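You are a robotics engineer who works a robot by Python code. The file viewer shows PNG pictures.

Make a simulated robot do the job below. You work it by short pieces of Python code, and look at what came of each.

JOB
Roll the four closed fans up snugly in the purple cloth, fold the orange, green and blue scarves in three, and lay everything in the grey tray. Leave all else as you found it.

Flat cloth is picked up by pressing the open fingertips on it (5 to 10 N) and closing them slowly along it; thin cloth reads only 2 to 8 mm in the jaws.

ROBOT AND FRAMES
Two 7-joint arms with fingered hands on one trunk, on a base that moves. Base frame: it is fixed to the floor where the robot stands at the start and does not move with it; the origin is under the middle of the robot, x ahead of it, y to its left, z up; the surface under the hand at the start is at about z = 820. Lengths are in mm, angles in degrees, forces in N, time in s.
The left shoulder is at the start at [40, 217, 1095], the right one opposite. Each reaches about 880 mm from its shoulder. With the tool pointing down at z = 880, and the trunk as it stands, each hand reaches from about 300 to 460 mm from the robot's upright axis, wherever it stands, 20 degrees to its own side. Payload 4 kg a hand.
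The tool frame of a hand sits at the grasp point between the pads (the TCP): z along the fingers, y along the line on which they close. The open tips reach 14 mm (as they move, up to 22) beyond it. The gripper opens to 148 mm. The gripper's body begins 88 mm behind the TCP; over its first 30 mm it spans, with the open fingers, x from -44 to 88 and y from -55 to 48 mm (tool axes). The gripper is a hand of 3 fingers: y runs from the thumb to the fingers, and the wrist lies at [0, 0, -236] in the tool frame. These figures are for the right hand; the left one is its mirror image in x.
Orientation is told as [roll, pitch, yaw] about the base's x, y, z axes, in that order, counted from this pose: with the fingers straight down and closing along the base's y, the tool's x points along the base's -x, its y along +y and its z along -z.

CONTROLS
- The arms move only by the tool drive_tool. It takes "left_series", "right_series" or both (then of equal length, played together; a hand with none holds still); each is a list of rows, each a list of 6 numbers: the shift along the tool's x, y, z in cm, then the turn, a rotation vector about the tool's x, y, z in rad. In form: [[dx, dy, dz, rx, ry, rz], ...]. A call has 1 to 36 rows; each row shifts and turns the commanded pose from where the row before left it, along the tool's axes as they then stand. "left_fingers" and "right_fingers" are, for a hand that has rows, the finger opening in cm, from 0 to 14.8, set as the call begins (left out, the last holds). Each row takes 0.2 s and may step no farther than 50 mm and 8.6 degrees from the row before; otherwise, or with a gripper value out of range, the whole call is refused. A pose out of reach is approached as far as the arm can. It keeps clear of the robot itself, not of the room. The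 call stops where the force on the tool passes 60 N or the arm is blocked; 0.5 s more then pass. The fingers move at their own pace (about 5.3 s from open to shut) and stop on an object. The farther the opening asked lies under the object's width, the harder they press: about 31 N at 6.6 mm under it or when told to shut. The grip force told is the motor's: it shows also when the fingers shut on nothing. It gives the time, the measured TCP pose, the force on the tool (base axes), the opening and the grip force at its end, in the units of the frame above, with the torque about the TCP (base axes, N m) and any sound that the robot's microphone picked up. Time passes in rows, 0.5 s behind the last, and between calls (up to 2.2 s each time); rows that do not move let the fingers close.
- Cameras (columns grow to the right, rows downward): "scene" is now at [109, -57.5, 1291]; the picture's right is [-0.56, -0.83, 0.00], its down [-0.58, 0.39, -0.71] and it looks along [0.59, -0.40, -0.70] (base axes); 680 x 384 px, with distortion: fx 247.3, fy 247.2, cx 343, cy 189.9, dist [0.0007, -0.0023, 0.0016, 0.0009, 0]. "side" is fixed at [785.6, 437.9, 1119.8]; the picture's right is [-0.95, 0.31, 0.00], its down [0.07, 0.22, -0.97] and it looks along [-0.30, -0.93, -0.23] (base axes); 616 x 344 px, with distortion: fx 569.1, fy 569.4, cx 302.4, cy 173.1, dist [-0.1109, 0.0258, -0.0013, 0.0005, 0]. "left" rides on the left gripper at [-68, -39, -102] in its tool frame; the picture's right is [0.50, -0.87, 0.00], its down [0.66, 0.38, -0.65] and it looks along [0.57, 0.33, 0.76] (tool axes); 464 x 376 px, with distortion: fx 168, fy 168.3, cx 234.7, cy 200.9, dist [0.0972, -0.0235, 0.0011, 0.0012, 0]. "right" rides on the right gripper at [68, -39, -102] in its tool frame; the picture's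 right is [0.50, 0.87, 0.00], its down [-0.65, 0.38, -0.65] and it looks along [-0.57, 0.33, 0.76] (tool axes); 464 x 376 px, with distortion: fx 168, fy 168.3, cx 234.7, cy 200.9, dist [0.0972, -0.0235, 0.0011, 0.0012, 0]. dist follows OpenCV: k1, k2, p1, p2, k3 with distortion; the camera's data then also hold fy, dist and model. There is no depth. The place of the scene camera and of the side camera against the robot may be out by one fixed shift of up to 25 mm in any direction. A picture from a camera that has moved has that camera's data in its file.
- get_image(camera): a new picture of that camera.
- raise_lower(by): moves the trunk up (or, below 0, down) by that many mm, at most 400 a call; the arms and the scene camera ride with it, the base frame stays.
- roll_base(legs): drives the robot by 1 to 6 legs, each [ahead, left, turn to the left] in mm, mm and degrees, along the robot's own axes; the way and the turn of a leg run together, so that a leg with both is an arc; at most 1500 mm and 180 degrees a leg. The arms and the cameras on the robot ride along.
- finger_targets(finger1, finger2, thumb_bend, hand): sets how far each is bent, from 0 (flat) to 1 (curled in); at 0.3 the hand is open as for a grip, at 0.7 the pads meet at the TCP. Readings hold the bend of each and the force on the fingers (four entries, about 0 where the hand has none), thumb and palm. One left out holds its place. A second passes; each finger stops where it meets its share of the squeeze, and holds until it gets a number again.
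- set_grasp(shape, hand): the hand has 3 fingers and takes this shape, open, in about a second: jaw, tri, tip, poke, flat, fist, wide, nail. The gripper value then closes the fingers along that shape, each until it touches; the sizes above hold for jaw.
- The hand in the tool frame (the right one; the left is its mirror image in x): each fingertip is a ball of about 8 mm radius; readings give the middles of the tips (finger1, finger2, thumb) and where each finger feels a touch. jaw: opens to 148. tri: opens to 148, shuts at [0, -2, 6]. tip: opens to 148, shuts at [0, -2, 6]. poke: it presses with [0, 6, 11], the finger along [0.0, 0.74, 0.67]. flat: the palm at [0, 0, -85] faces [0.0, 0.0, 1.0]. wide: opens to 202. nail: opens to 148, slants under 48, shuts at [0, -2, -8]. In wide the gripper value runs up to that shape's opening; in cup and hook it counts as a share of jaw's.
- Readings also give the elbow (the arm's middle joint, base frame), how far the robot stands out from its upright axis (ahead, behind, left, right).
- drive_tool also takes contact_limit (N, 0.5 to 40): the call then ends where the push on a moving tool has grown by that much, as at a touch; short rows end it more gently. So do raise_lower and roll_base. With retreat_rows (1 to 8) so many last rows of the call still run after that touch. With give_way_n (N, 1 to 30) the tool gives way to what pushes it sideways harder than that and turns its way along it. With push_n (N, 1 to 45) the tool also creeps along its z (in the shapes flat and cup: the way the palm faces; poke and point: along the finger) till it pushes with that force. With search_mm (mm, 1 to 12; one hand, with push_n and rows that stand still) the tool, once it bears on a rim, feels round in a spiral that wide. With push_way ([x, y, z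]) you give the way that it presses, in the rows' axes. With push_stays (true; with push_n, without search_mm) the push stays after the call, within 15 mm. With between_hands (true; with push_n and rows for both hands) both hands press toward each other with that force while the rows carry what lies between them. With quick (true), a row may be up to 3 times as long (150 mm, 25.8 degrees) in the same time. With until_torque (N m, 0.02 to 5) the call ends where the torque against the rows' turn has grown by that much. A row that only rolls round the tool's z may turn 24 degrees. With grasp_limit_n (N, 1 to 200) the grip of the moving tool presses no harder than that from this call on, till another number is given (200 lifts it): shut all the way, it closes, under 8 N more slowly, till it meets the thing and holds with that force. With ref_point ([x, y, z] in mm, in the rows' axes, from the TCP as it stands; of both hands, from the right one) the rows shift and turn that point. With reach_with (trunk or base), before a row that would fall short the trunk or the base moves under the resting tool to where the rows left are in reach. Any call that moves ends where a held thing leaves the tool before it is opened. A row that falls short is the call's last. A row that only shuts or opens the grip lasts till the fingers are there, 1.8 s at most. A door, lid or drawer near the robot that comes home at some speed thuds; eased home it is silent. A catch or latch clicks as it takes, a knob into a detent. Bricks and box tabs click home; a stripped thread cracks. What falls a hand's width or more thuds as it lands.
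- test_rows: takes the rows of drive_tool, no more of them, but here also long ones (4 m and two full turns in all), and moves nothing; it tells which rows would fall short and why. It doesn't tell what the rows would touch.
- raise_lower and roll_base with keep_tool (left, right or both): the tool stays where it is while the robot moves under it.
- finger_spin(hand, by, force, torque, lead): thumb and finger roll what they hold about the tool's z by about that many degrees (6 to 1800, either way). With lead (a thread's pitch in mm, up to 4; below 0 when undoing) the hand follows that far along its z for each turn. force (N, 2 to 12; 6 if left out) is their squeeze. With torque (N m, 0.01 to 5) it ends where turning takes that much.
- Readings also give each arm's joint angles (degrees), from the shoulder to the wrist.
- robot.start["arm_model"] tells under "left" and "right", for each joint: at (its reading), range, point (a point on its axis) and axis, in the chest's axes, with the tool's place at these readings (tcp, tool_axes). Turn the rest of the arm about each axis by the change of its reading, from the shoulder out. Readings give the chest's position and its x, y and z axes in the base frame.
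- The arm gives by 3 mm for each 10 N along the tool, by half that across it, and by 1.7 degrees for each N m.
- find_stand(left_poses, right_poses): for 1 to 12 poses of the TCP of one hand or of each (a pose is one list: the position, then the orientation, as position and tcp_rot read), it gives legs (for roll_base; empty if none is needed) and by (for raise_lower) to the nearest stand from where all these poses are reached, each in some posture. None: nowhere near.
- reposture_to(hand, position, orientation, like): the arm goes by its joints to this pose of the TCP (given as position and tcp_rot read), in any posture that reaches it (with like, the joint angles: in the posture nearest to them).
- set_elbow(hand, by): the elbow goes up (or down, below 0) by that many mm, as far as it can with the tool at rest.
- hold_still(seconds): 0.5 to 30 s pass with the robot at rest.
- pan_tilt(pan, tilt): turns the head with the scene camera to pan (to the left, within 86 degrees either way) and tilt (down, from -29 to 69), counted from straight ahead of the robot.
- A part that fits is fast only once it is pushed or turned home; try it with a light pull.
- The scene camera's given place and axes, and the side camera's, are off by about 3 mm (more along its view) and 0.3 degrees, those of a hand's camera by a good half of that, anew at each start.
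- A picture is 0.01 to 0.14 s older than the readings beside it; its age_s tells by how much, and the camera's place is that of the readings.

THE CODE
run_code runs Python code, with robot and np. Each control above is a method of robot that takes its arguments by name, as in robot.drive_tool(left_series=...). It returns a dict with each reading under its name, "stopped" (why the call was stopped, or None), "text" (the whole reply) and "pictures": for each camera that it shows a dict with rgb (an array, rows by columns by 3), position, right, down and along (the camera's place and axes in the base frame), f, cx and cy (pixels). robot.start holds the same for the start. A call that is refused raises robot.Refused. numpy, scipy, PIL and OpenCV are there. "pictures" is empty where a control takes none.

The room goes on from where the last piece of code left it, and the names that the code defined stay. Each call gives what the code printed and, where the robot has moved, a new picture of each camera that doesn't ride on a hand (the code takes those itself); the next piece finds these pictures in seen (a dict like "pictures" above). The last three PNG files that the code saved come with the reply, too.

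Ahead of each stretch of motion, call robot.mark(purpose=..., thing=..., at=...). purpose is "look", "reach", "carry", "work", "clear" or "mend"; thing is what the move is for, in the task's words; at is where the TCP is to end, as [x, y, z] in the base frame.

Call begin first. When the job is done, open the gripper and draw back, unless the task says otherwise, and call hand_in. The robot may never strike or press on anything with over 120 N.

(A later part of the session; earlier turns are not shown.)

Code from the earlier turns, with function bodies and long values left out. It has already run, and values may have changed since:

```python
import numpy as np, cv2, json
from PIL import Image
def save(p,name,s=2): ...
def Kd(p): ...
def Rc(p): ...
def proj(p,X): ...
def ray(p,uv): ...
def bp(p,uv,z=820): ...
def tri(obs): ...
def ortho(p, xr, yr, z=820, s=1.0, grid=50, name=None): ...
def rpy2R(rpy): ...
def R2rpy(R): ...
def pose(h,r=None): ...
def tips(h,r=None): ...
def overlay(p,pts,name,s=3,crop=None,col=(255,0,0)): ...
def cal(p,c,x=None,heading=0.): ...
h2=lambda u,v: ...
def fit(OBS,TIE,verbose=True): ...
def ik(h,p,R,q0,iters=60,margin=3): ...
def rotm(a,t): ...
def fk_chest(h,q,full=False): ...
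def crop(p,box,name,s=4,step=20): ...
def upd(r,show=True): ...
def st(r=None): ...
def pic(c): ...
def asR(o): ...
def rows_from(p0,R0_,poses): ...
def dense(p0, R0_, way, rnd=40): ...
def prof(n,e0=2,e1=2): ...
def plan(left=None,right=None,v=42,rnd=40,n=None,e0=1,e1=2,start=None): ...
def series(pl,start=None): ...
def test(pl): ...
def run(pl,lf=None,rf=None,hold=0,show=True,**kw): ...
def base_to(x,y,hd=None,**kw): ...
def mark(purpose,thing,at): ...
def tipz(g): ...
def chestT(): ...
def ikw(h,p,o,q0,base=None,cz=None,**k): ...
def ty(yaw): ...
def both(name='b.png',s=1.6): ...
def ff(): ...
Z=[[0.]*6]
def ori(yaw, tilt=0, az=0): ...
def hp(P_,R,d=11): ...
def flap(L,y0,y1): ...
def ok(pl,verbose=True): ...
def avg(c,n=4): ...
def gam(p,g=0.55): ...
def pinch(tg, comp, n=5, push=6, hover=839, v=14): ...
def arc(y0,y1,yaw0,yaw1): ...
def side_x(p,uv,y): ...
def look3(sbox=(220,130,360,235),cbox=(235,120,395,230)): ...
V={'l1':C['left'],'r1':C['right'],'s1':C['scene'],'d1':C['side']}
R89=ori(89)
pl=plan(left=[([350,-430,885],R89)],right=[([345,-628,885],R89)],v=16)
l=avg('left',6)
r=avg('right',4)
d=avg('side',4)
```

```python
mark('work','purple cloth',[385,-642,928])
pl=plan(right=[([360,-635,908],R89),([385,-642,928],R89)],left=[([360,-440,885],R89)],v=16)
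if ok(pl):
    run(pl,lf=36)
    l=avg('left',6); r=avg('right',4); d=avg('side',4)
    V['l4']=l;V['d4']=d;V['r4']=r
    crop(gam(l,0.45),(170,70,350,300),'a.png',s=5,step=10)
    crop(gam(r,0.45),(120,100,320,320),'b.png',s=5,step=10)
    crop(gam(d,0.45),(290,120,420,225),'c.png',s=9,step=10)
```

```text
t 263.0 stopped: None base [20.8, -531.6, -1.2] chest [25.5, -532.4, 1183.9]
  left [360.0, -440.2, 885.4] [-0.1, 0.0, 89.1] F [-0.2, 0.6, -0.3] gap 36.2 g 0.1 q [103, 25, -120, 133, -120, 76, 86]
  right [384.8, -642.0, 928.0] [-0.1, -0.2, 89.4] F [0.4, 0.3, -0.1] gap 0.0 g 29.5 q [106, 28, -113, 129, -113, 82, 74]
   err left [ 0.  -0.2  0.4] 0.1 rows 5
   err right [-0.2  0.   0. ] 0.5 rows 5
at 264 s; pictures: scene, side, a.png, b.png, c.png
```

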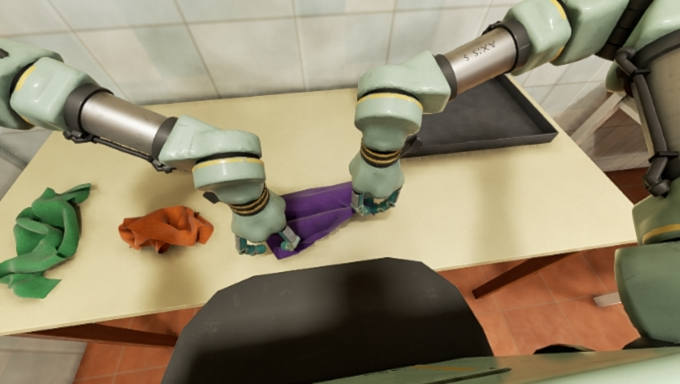

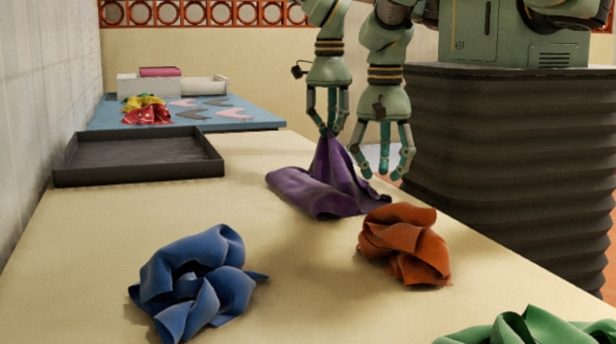

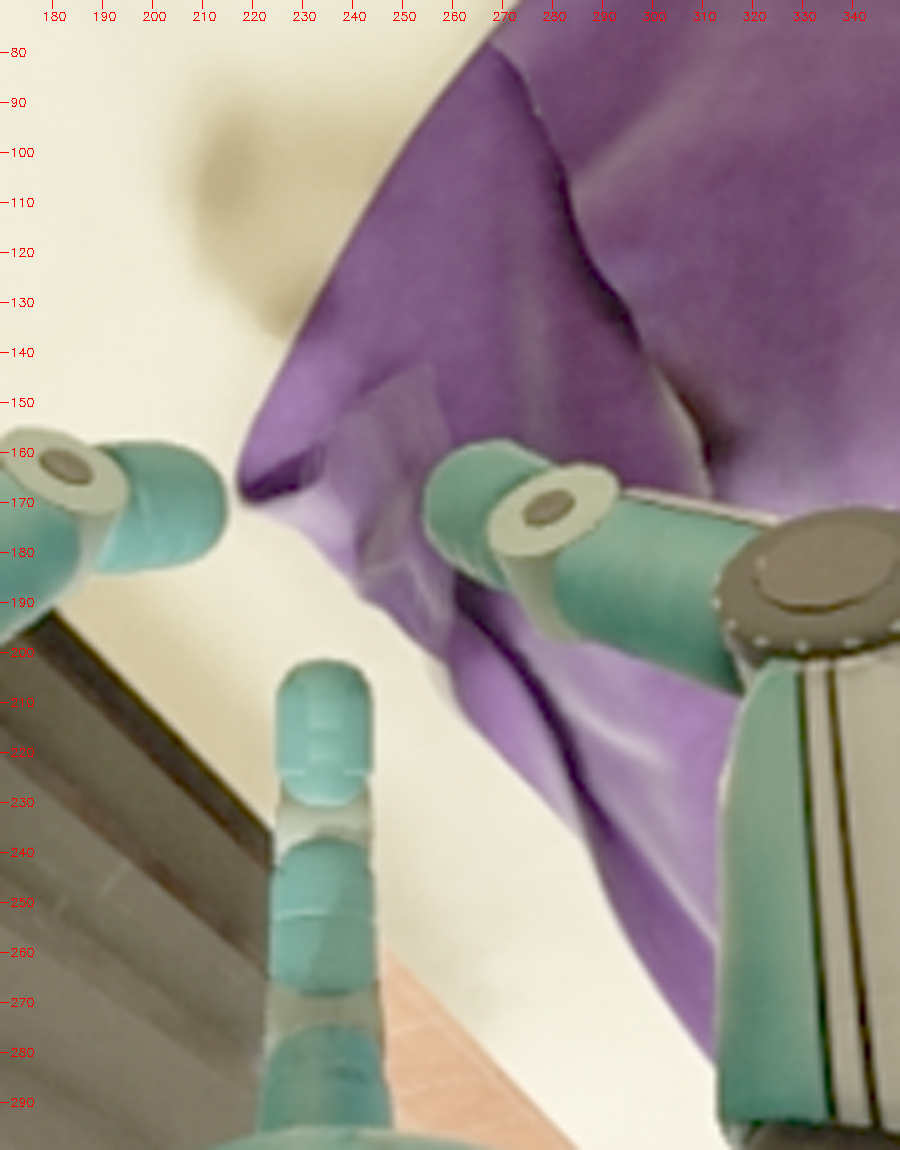

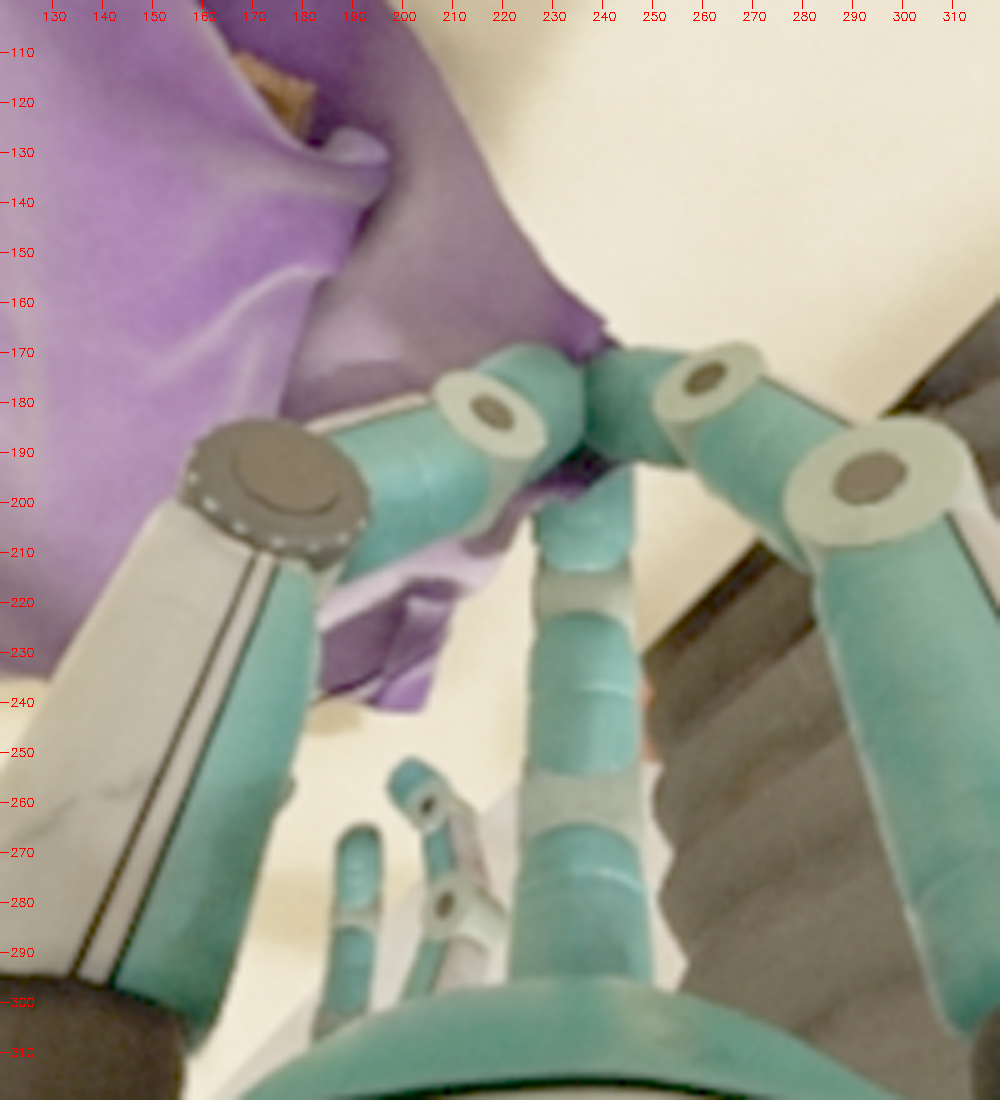

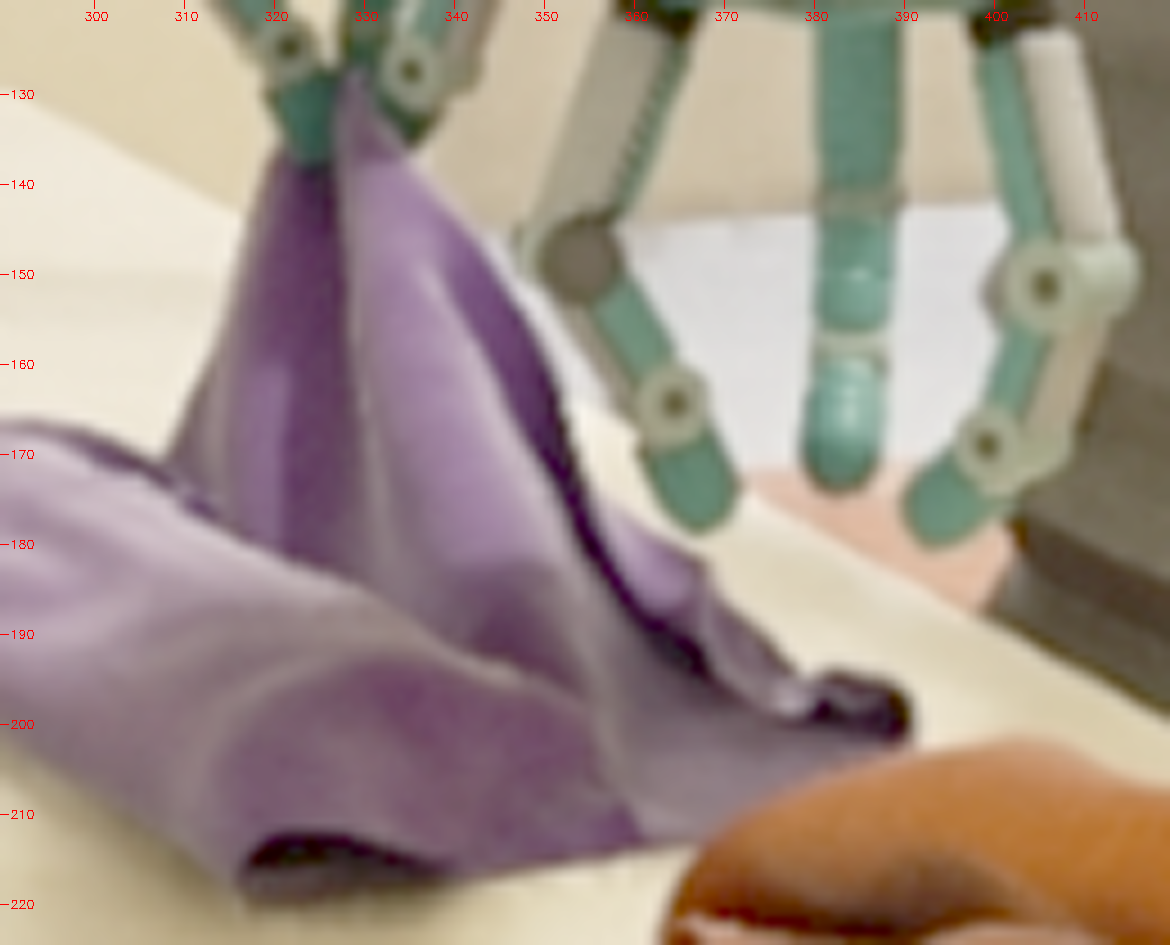

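```python
print(tri([(l,(217,167)),(d,(390,197)),(r,(204,242))]))
print(tri([(l,(258,203)),(d,(367,182)),(r,(211,217))]))
print(tri([(l,(255,142)),(r,(183,239))]))
print(tri([(l,(235,158)),(d,(379,199)),(r,(195,239))]))
print(tri([(l,(261,187)),(d,(367,194)),(r,(200,218))]))
s=avg('scene',4)
a=ortho(gam(l,0.4),(310,460),(-530,-380),z=830,s=5,grid=20)
b=ortho(gam(r,0.4),(310,460),(-530,-380),z=830,s=5,grid=20)
Image.fromarray(np.hstack([a,b])).save('a.png')
crop(gam(s,0.45),(250,190,370,270),'b.png',s=10,step=10)
```

```text
(array([ 340.23772965, -438.14464558,  834.59824674]), [0.7, 1.5, 0.9])
(array([ 355.42609701, -507.01702295,  839.07026418]), [5.6, 6.9, 4.4])
(array([ 381.67716004, -433.41486656,  838.64089502]), [2.9, 2.9])
(array([ 360.2523888 , -439.17962003,  833.47445599]), [0.1, 2.7, 2.7])
(array([ 366.58822322, -487.97441821,  827.88863297]), [0.6, 2.8, 3.2])
at 264 s; pictures: a.png, b.png
```

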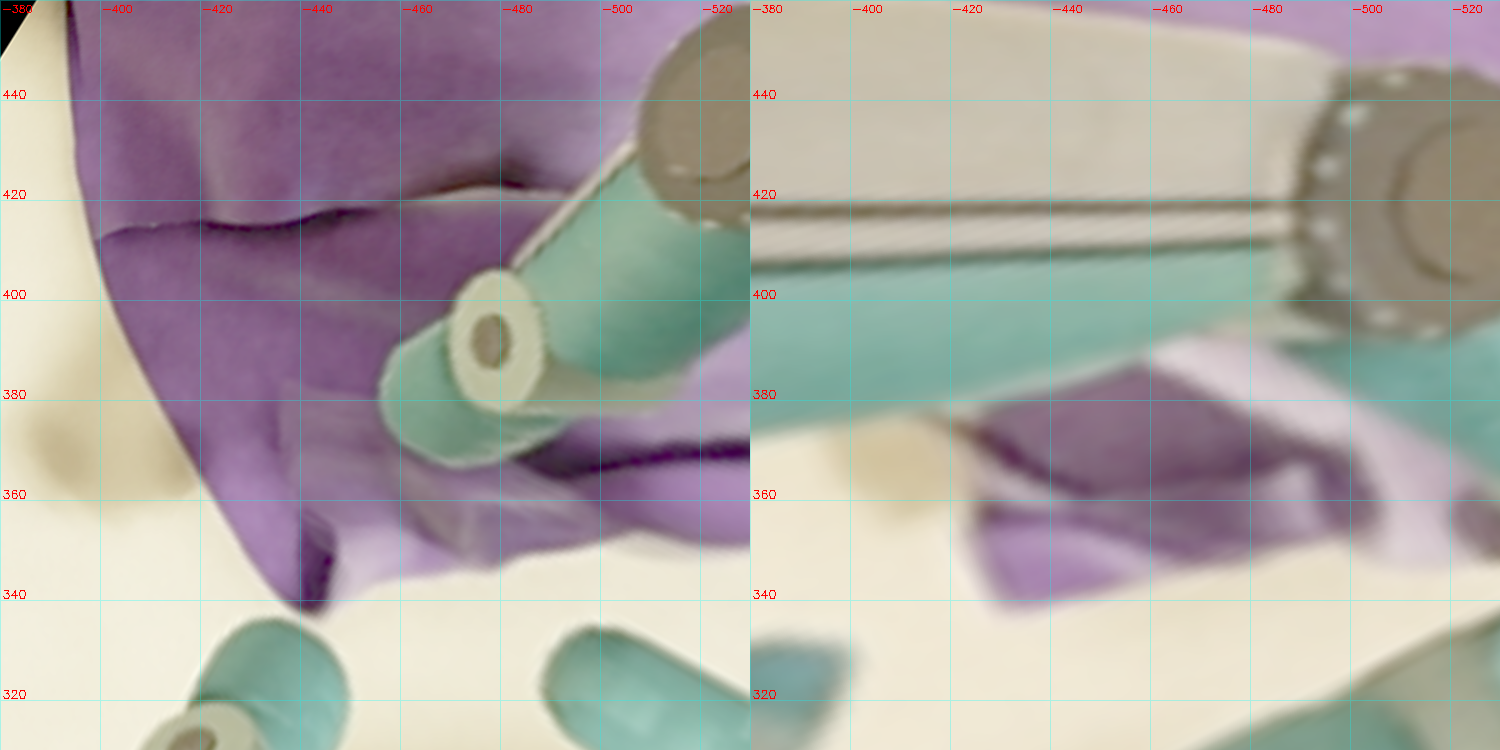

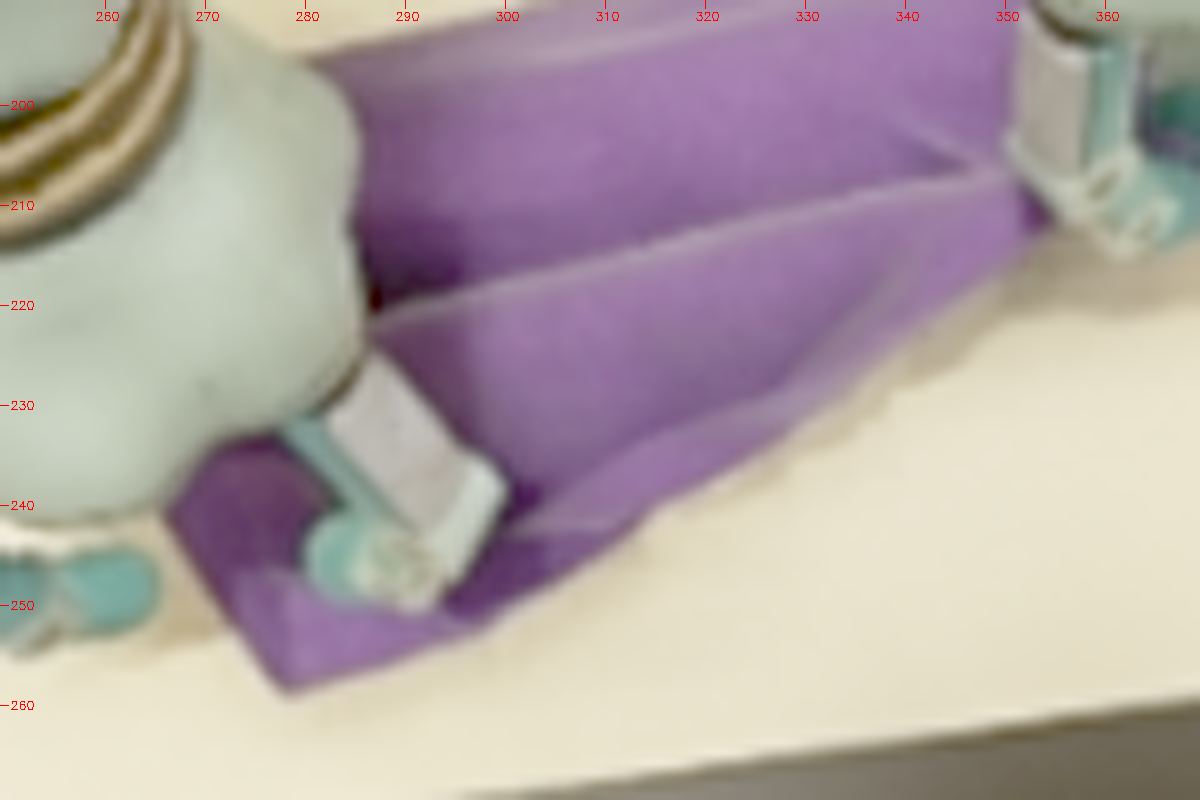

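```python
mark('mend','purple cloth',[337,-449,837.5])
pl=plan(right=[([362,-622,903],R89)],left=[([337,-447,858],R89)],v=14)
if ok(pl):
    run(pl,lf=56)
    l=avg('left',6); r=avg('right',4); d=avg('side',4)
    V['l5']=l;V['d5']=d;V['r5']=r
    crop(gam(l,0.45),(170,40,370,260),'a.png',s=5,step=10)
    ortho(gam(l,0.4),(300,450),(-530,-380),z=827,s=6,grid=20,name='b.png')
    crop(gam(d,0.45),(290,120,430,225),'c.png',s=9,step=10)
    print(tips('left'))
```

```text
t 265.1 stopped: None base [20.8, -531.6, -1.2] chest [25.5, -532.3, 1183.9]
  left [337.0, -446.5, 857.6] [0.4, -0.1, 89.0] F [0.5, 0.5, 0.4] gap 56.3 g 0.0 q [98, 22, -121, 135, -126, 77, 92]
  right [362.1, -622.0, 903.2] [0.0, 0.3, 88.8] F [1.0, -0.3, 0.5] gap 0.0 g 29.6 q [102, 24, -113, 131, -118, 82, 82]
   err left [ 0.   0.5 -0.4] 0.4 rows 4
   err right [0.1 0.  0.2] 0.4 rows 4
[[ 319.19696352 -415.57473103  851.98131409]
 [ 318.73400772 -476.4758268   851.87083485]
 [ 372.44817595 -447.60914157  852.0514302 ]]
at 265 s; pictures: scene, side, a.png, b.png, c.png
```

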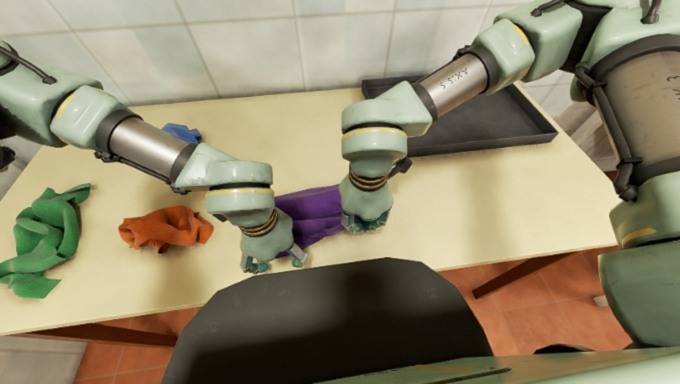

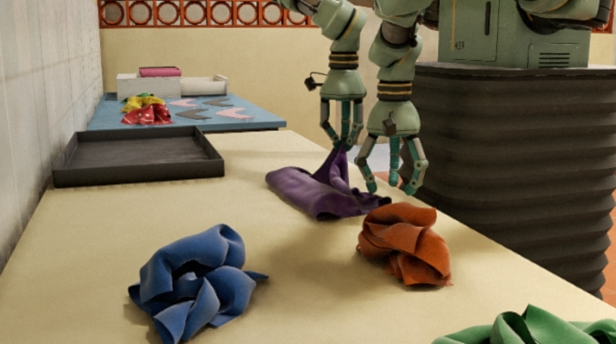

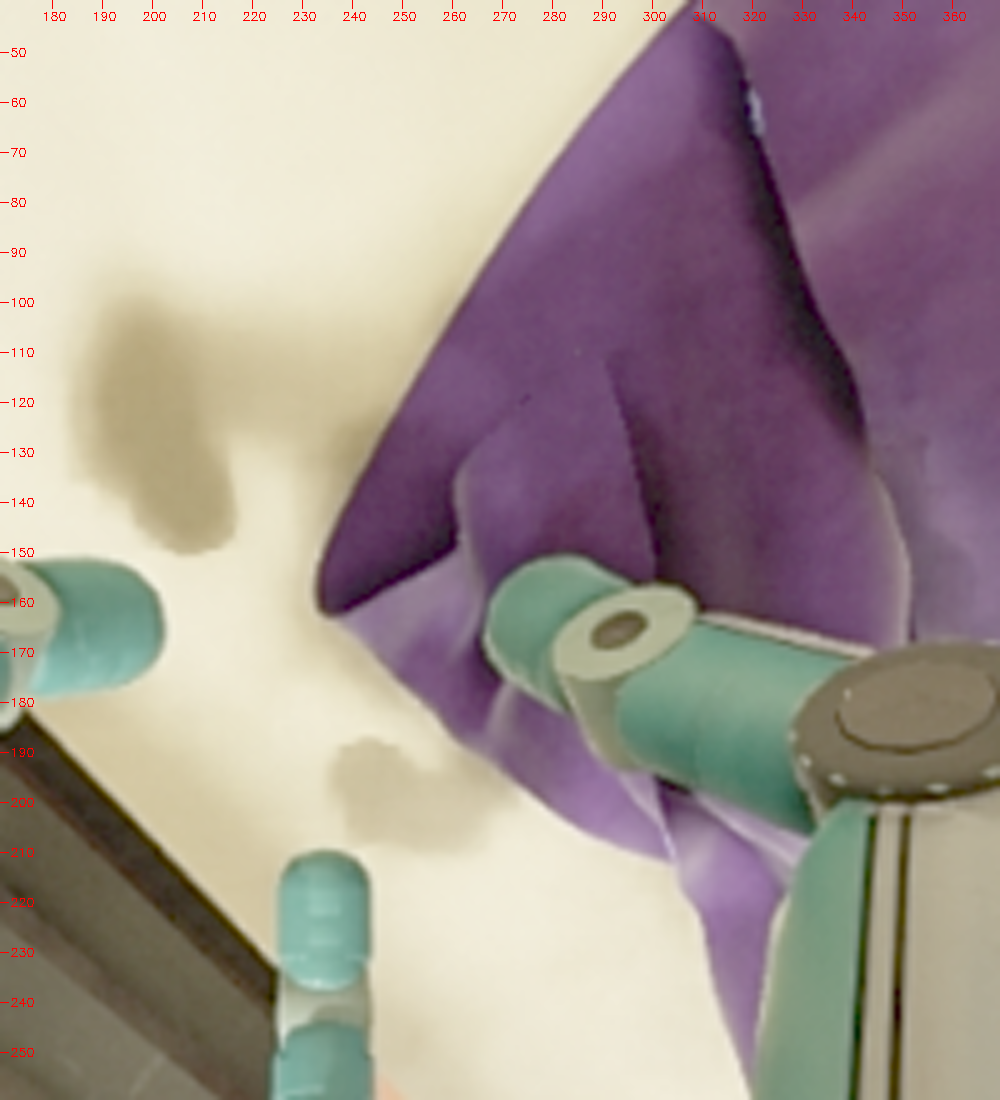

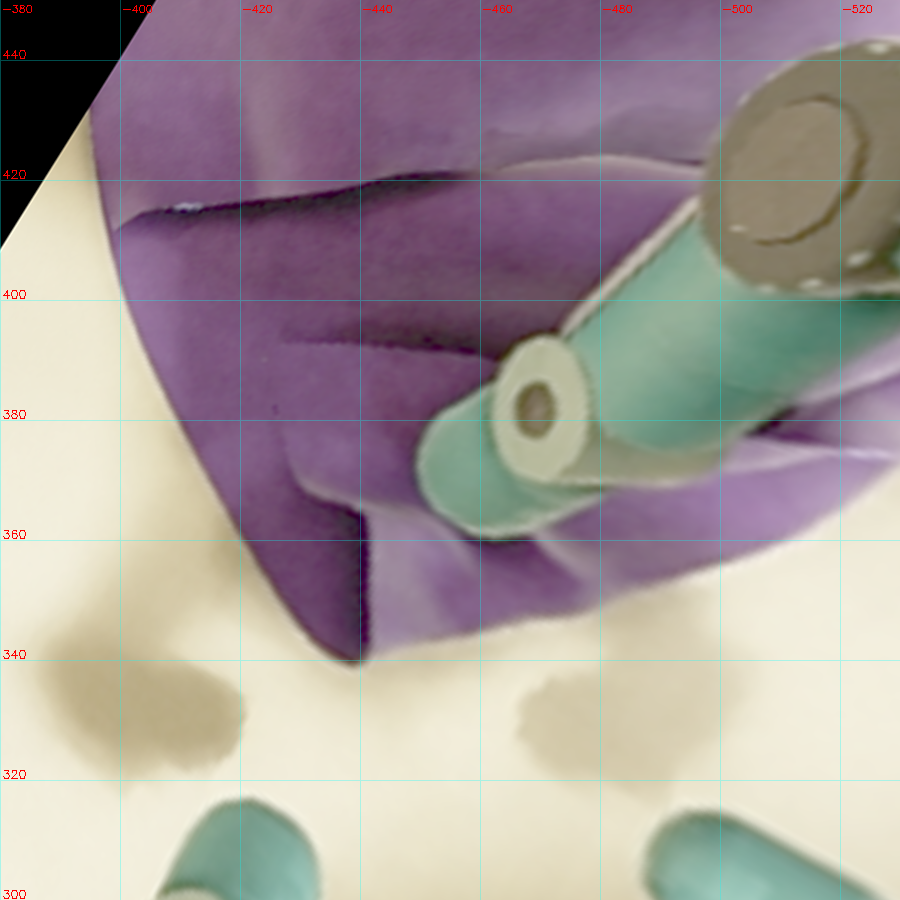

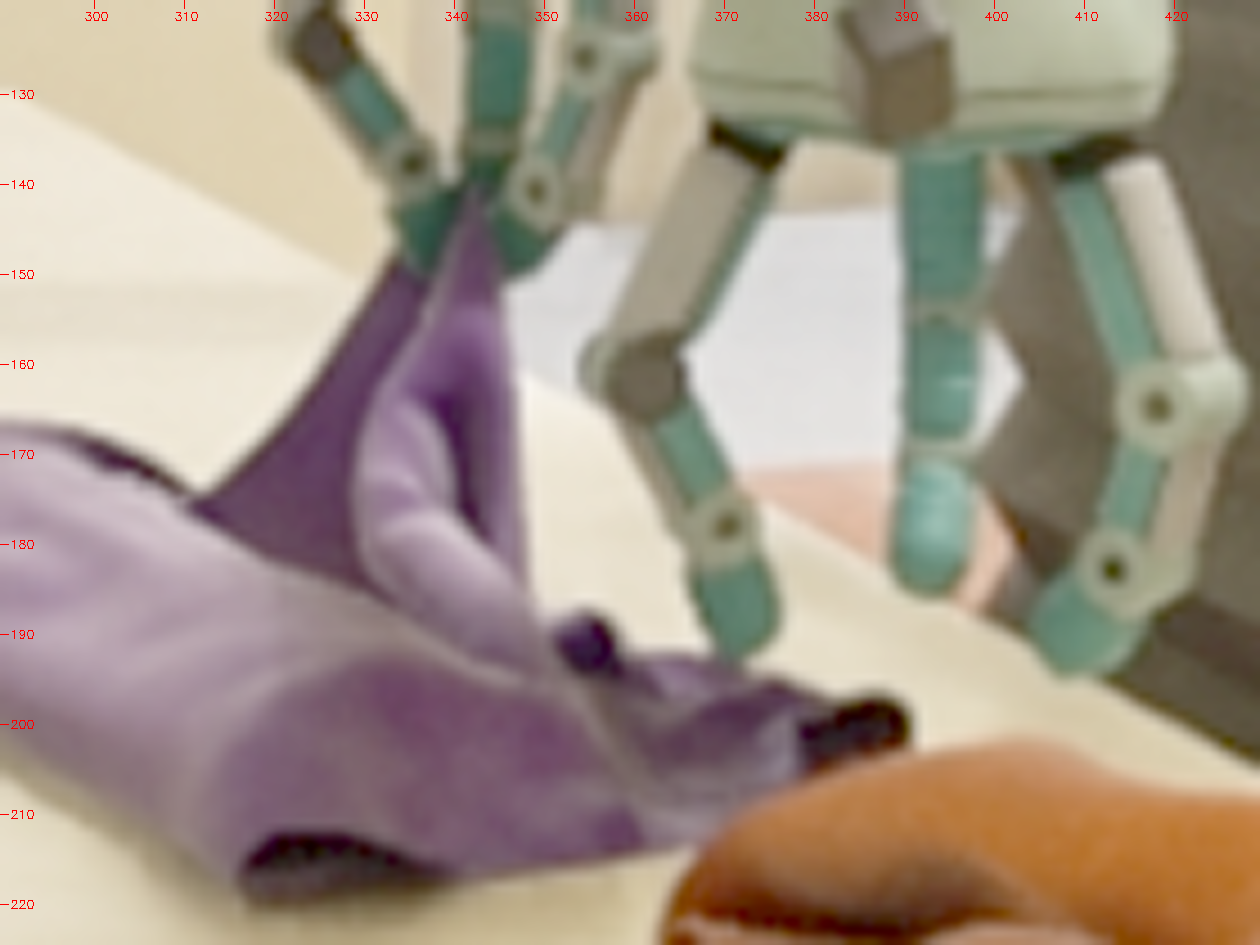

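```python
pl=plan(left=[([347,-449,848],R89),([347,-449,837.2],R89)],v=9,rnd=8)
run(pl)
pl=plan(left=[([335,-449,837.2],R89)],n=5,e0=0,e1=0)
run(pl,lf=28)
l=avg('left',6); d=avg('side',4)
crop(gam(l,0.45),(170,40,370,260),'a.png',s=5,step=10)
ortho(gam(l,0.4),(300,450),(-530,-380),z=825,s=6,grid=20,name='b.png')
crop(gam(d,0.45),(290,120,430,225),'c.png',s=9,step=10)
```

```text
t 266.5 stopped: None base [20.8, -531.6, -1.2] chest [25.5, -532.3, 1183.9]
  left [346.9, -449.4, 837.1] [0.0, 0.0, 89.0] F [0.2, 0.2, 0.6] gap 56.3 g 0.0 q [96, 22, -122, 132, -129, 76, 92]
  right [362.1, -621.8, 903.0] [0.0, 0.3, 88.8] F [1.2, -0.2, 0.2] gap 0.0 g 30.3 q [102, 24, -113, 131, -118, 82, 82]
   err left [-0.1 -0.4 -0.1] 0.0 rows 4
t 268.2 stopped: None base [20.8, -531.6, -1.2] chest [25.5, -532.3, 1183.9]
  left [335.2, -449.1, 837.0] [0.0, 0.0, 89.0] F [0.6, 0.1, 0.0] gap 19.8 g 1.7 q [95, 21, -122, 134, -131, 77, 94]
  right [362.2, -621.9, 903.0] [0.0, 0.3, 88.8] F [1.2, -0.1, 0.5] gap 0.0 g 30.1 q [102, 24, -113, 131, -118, 82, 82]
   err left [ 0.2 -0.1 -0.2] 0.0 rows 5
at 268 s; pictures: scene, side, a.png, b.png, c.png
```

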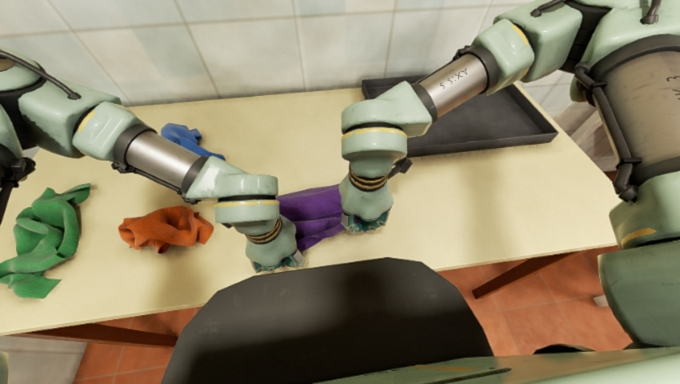

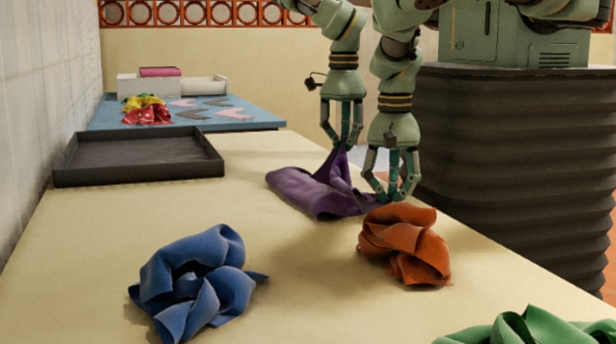

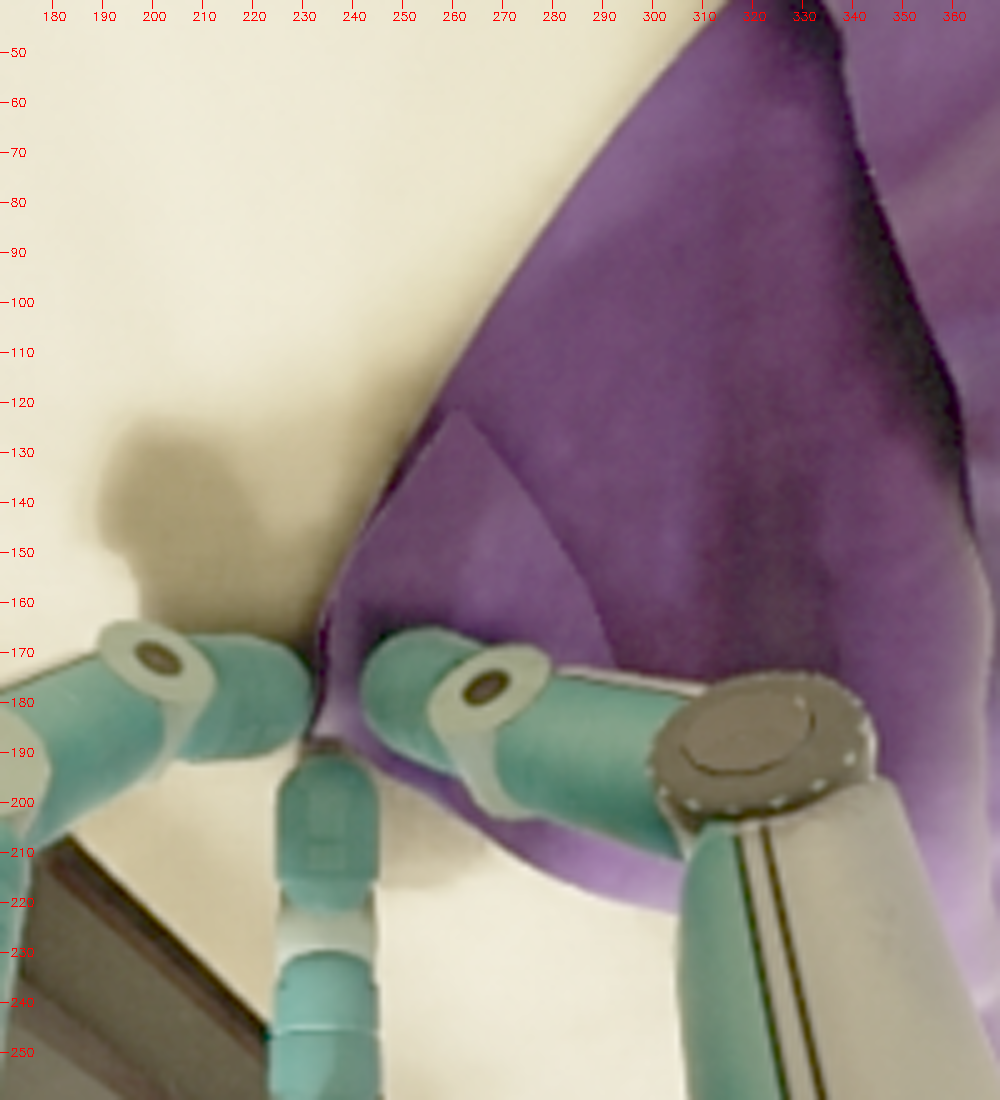

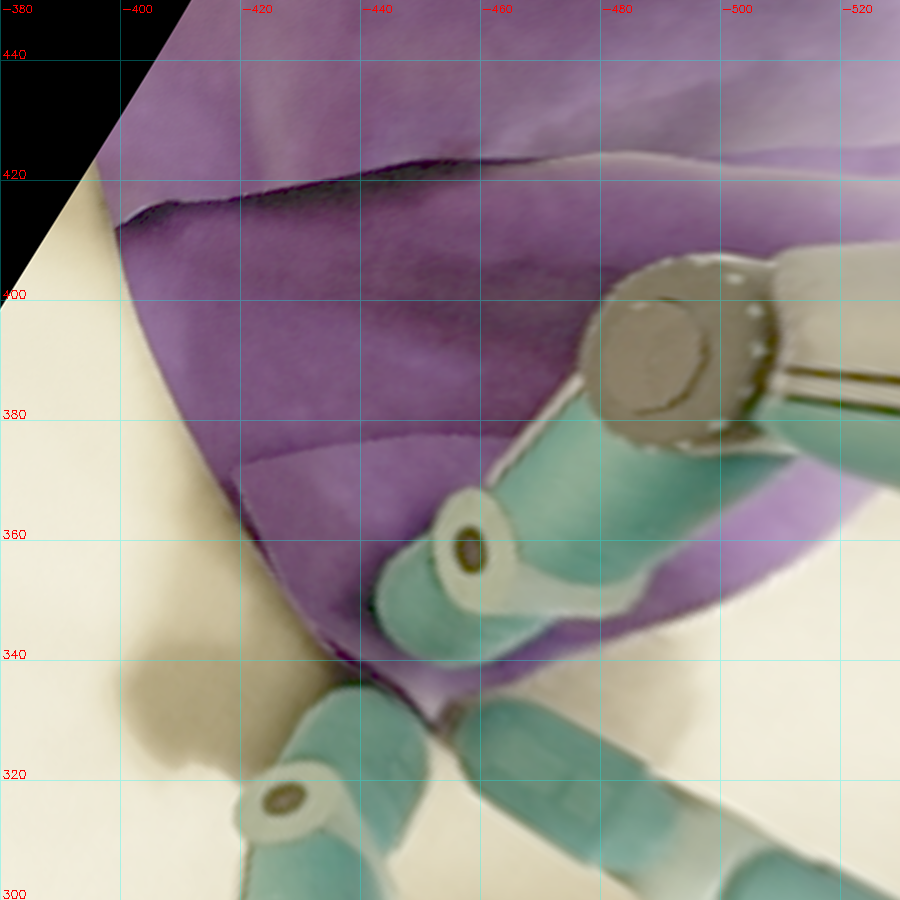

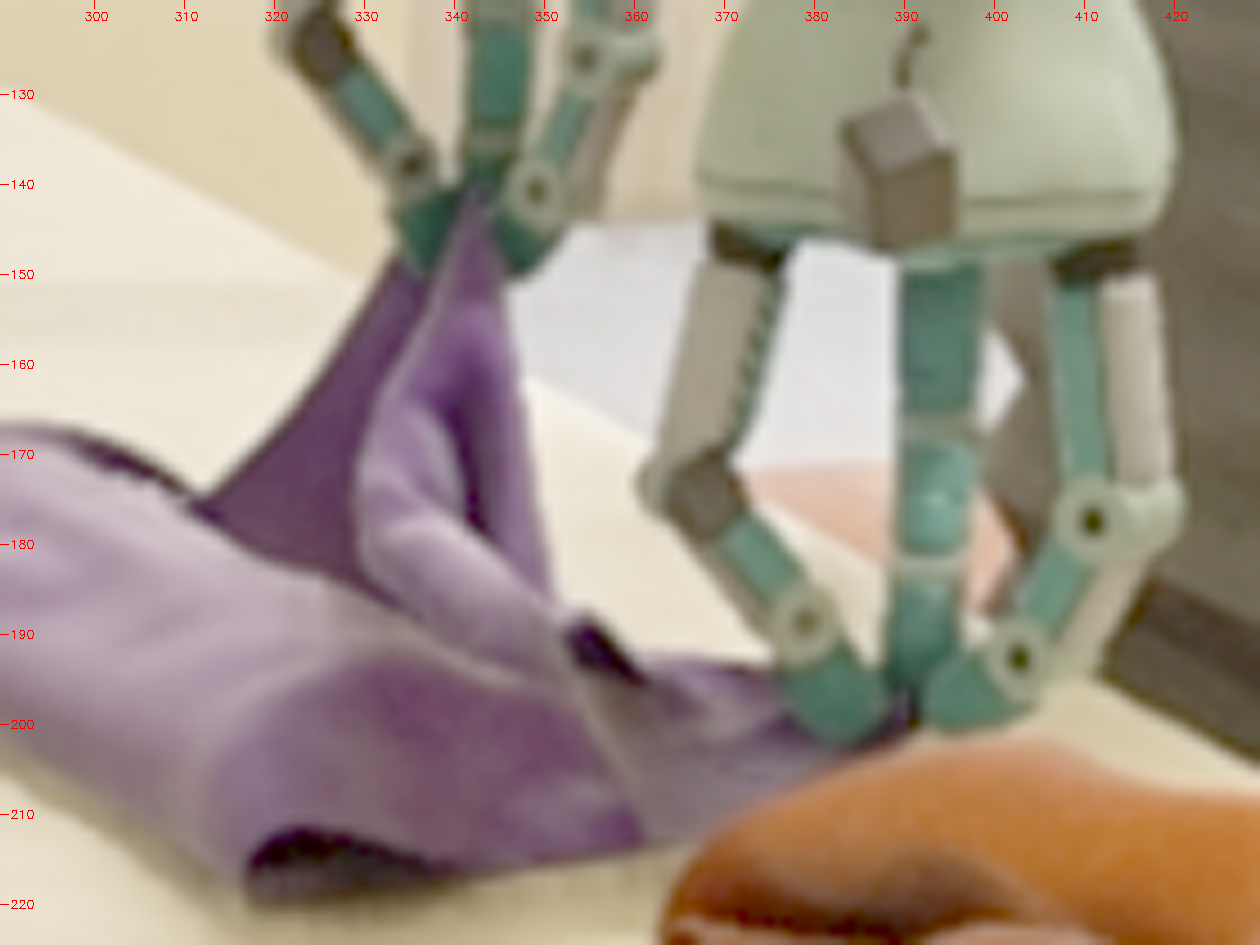

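```python
upd(robot.drive_tool(left_series=Z*3,push_n=5))
upd(robot.drive_tool(left_series=Z*6,left_fingers=0,push_n=5,grasp_limit_n=30))
mark('work','purple cloth',[365,-415,905])
pl=plan(left=[([340,-440,865],R89),([365,-415,905],R89)],right=[([365,-630,905],R89)],v=18)
if ok(pl):
    run(pl)
    look3(sbox=(250,110,410,235))
```

```text
t 269.5 stopped: None base [20.8, -531.6, -1.2] chest [25.2, -532.3, 1183.9]
  left [335.9, -449.3, 834.7] [-0.2, 0.1, 89.0] F [1.0, 0.8, 5.1] gap 18.4 g 0.8 q [95, 21, -122, 134, -131, 77, 94]
  right [362.0, -621.8, 903.0] [0.0, 0.3, 88.8] F [1.0, -0.2, 0.3] gap 0.0 g 30.1 q [102, 24, -113, 131, -118, 82, 82]
t 271.8 stopped: None base [20.8, -531.6, -1.2] chest [25.2, -532.4, 1183.9]
  left [335.5, -449.4, 832.3] [-0.1, 0.0, 89.0] F [0.4, 0.4, 6.0] gap 15.5 g 30.3 q [94, 21, -122, 134, -131, 77, 94]
  right [362.1, -621.9, 903.0] [0.0, 0.3, 88.8] F [1.2, -0.4, 0.4] gap 0.0 g 29.5 q [102, 24, -113, 131, -118, 82, 82]
t 273.7 stopped: None base [20.8, -531.6, -1.2] chest [25.4, -532.1, 1183.9]
  left [364.5, -414.5, 903.6] [0.0, 0.1, 89.0] F [0.0, 0.1, -0.5] gap 15.3 g 30.4 q [105, 30, -119, 135, -118, 78, 80]
  right [364.6, -629.7, 905.0] [0.0, -0.2, 88.8] F [0.7, 0.4, -0.2] gap 0.0 g 29.7 q [102, 26, -114, 132, -118, 82, 81]
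   err left [-0.5  0.5 -1.4] 0.1 rows 7
   err right [-0.4  0.3  0. ] 0.3 rows 7
at 274 s; pictures: scene, side, a.png, c.png, b.png
```

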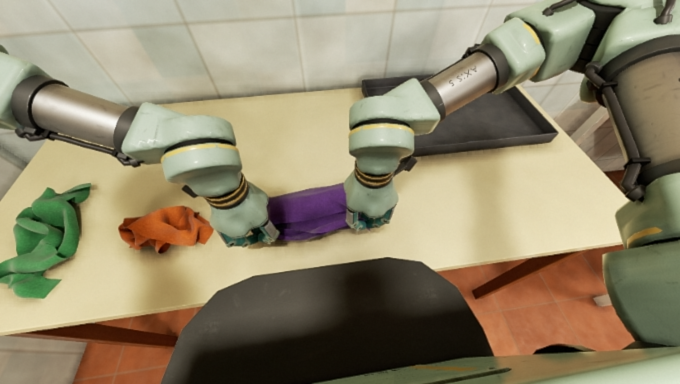

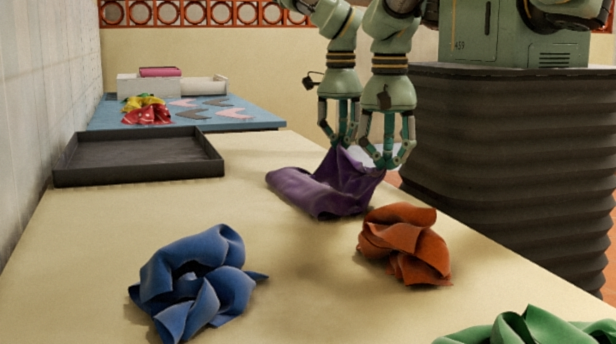

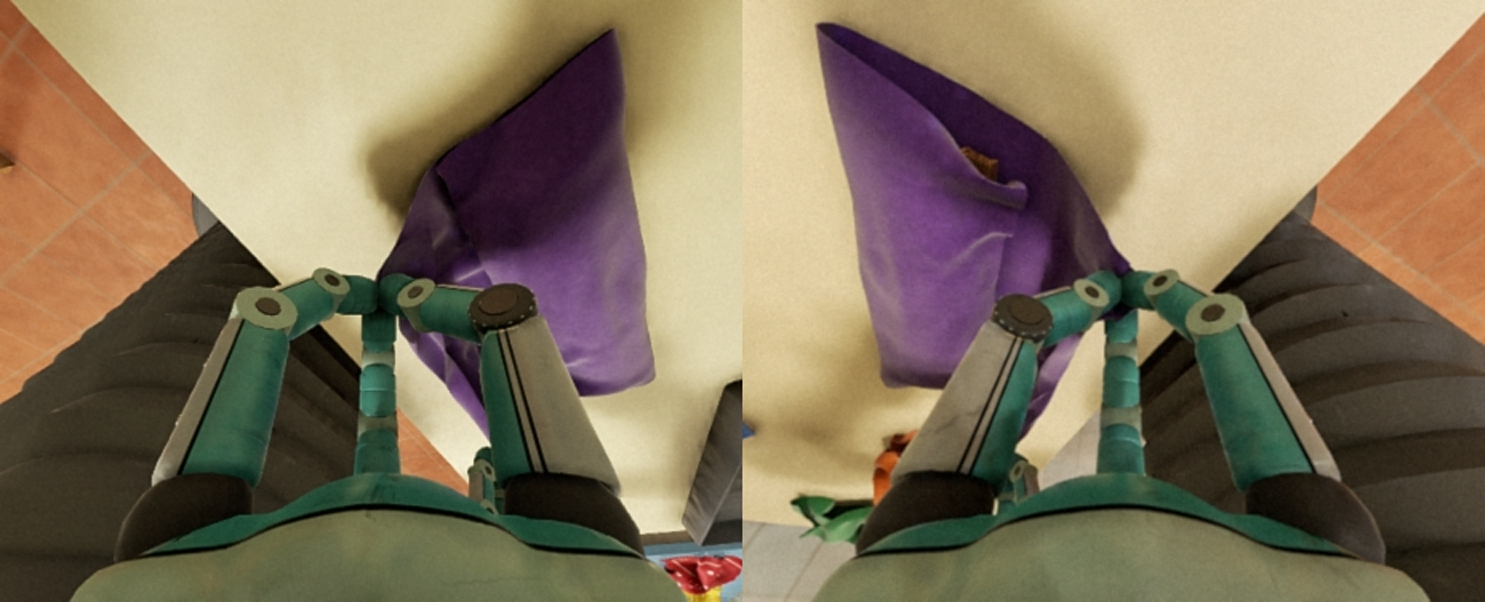

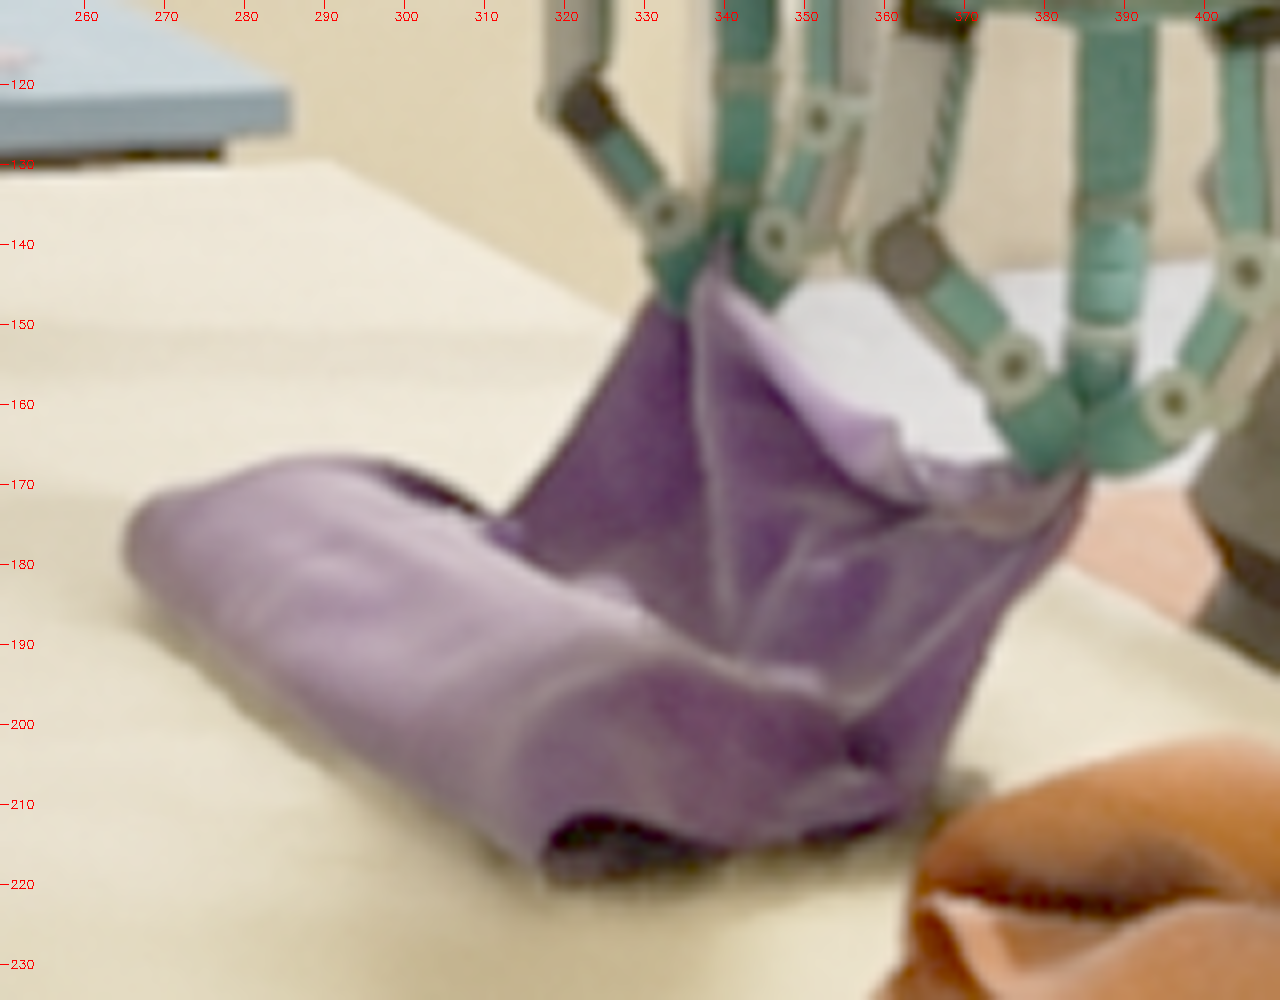

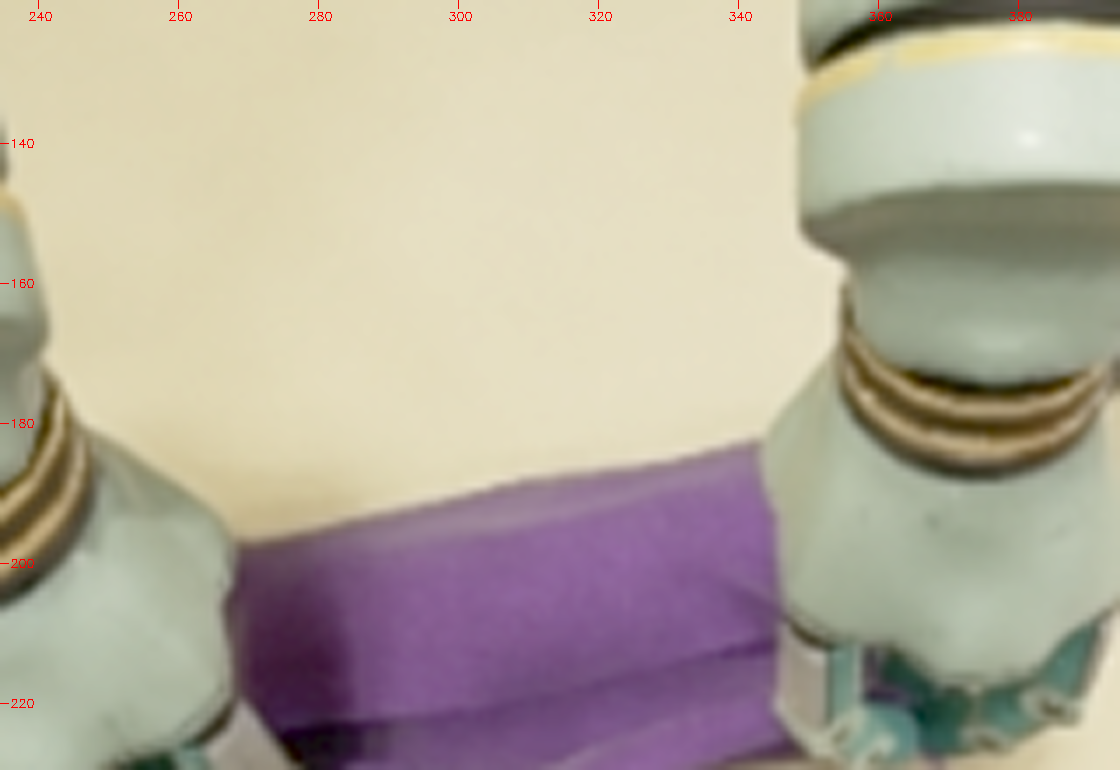

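```python
mark('work','purple cloth',[480,-408,935])
Ra=ori(89,8,180);Rb=ori(89,15,180)
pl=plan(left=[hp([400,-408,920],R89,14),hp([440,-405,930],Ra,14),hp([478,-405,922],Rb,14)],
        right=[hp([402,-634,922],R89,7),hp([442,-637,932],Ra,7),hp([482,-637,924],Rb,7)],v=20,rnd=20)
if ok(pl):
    run(pl,hold=2)
    look3(sbox=(230,100,390,235))
```

```text
t 275.9 stopped: None base [20.8, -531.6, -1.2] chest [26.6, -532.0, 1183.1]
  left [481.5, -405.7, 935.7] [15.0, 0.6, 89.1] F [-0.3, 0.0, 0.1] gap 15.3 g 30.1 q [106, 27, -118, 96, -89, 89, 32]
  right [484.3, -636.3, 930.7] [15.1, 0.5, 89.4] F [0.0, -0.9, 0.2] gap 0.0 g 29.9 q [102, 21, -114, 91, -92, 93, 34]
   err left [-0.1 -0.7  0.2] 0.3 rows 10
   err right [ 0.5  0.7 -0.1] 0.4 rows 10
at 276 s; pictures: scene, side, a.png, c.png, b.png
```

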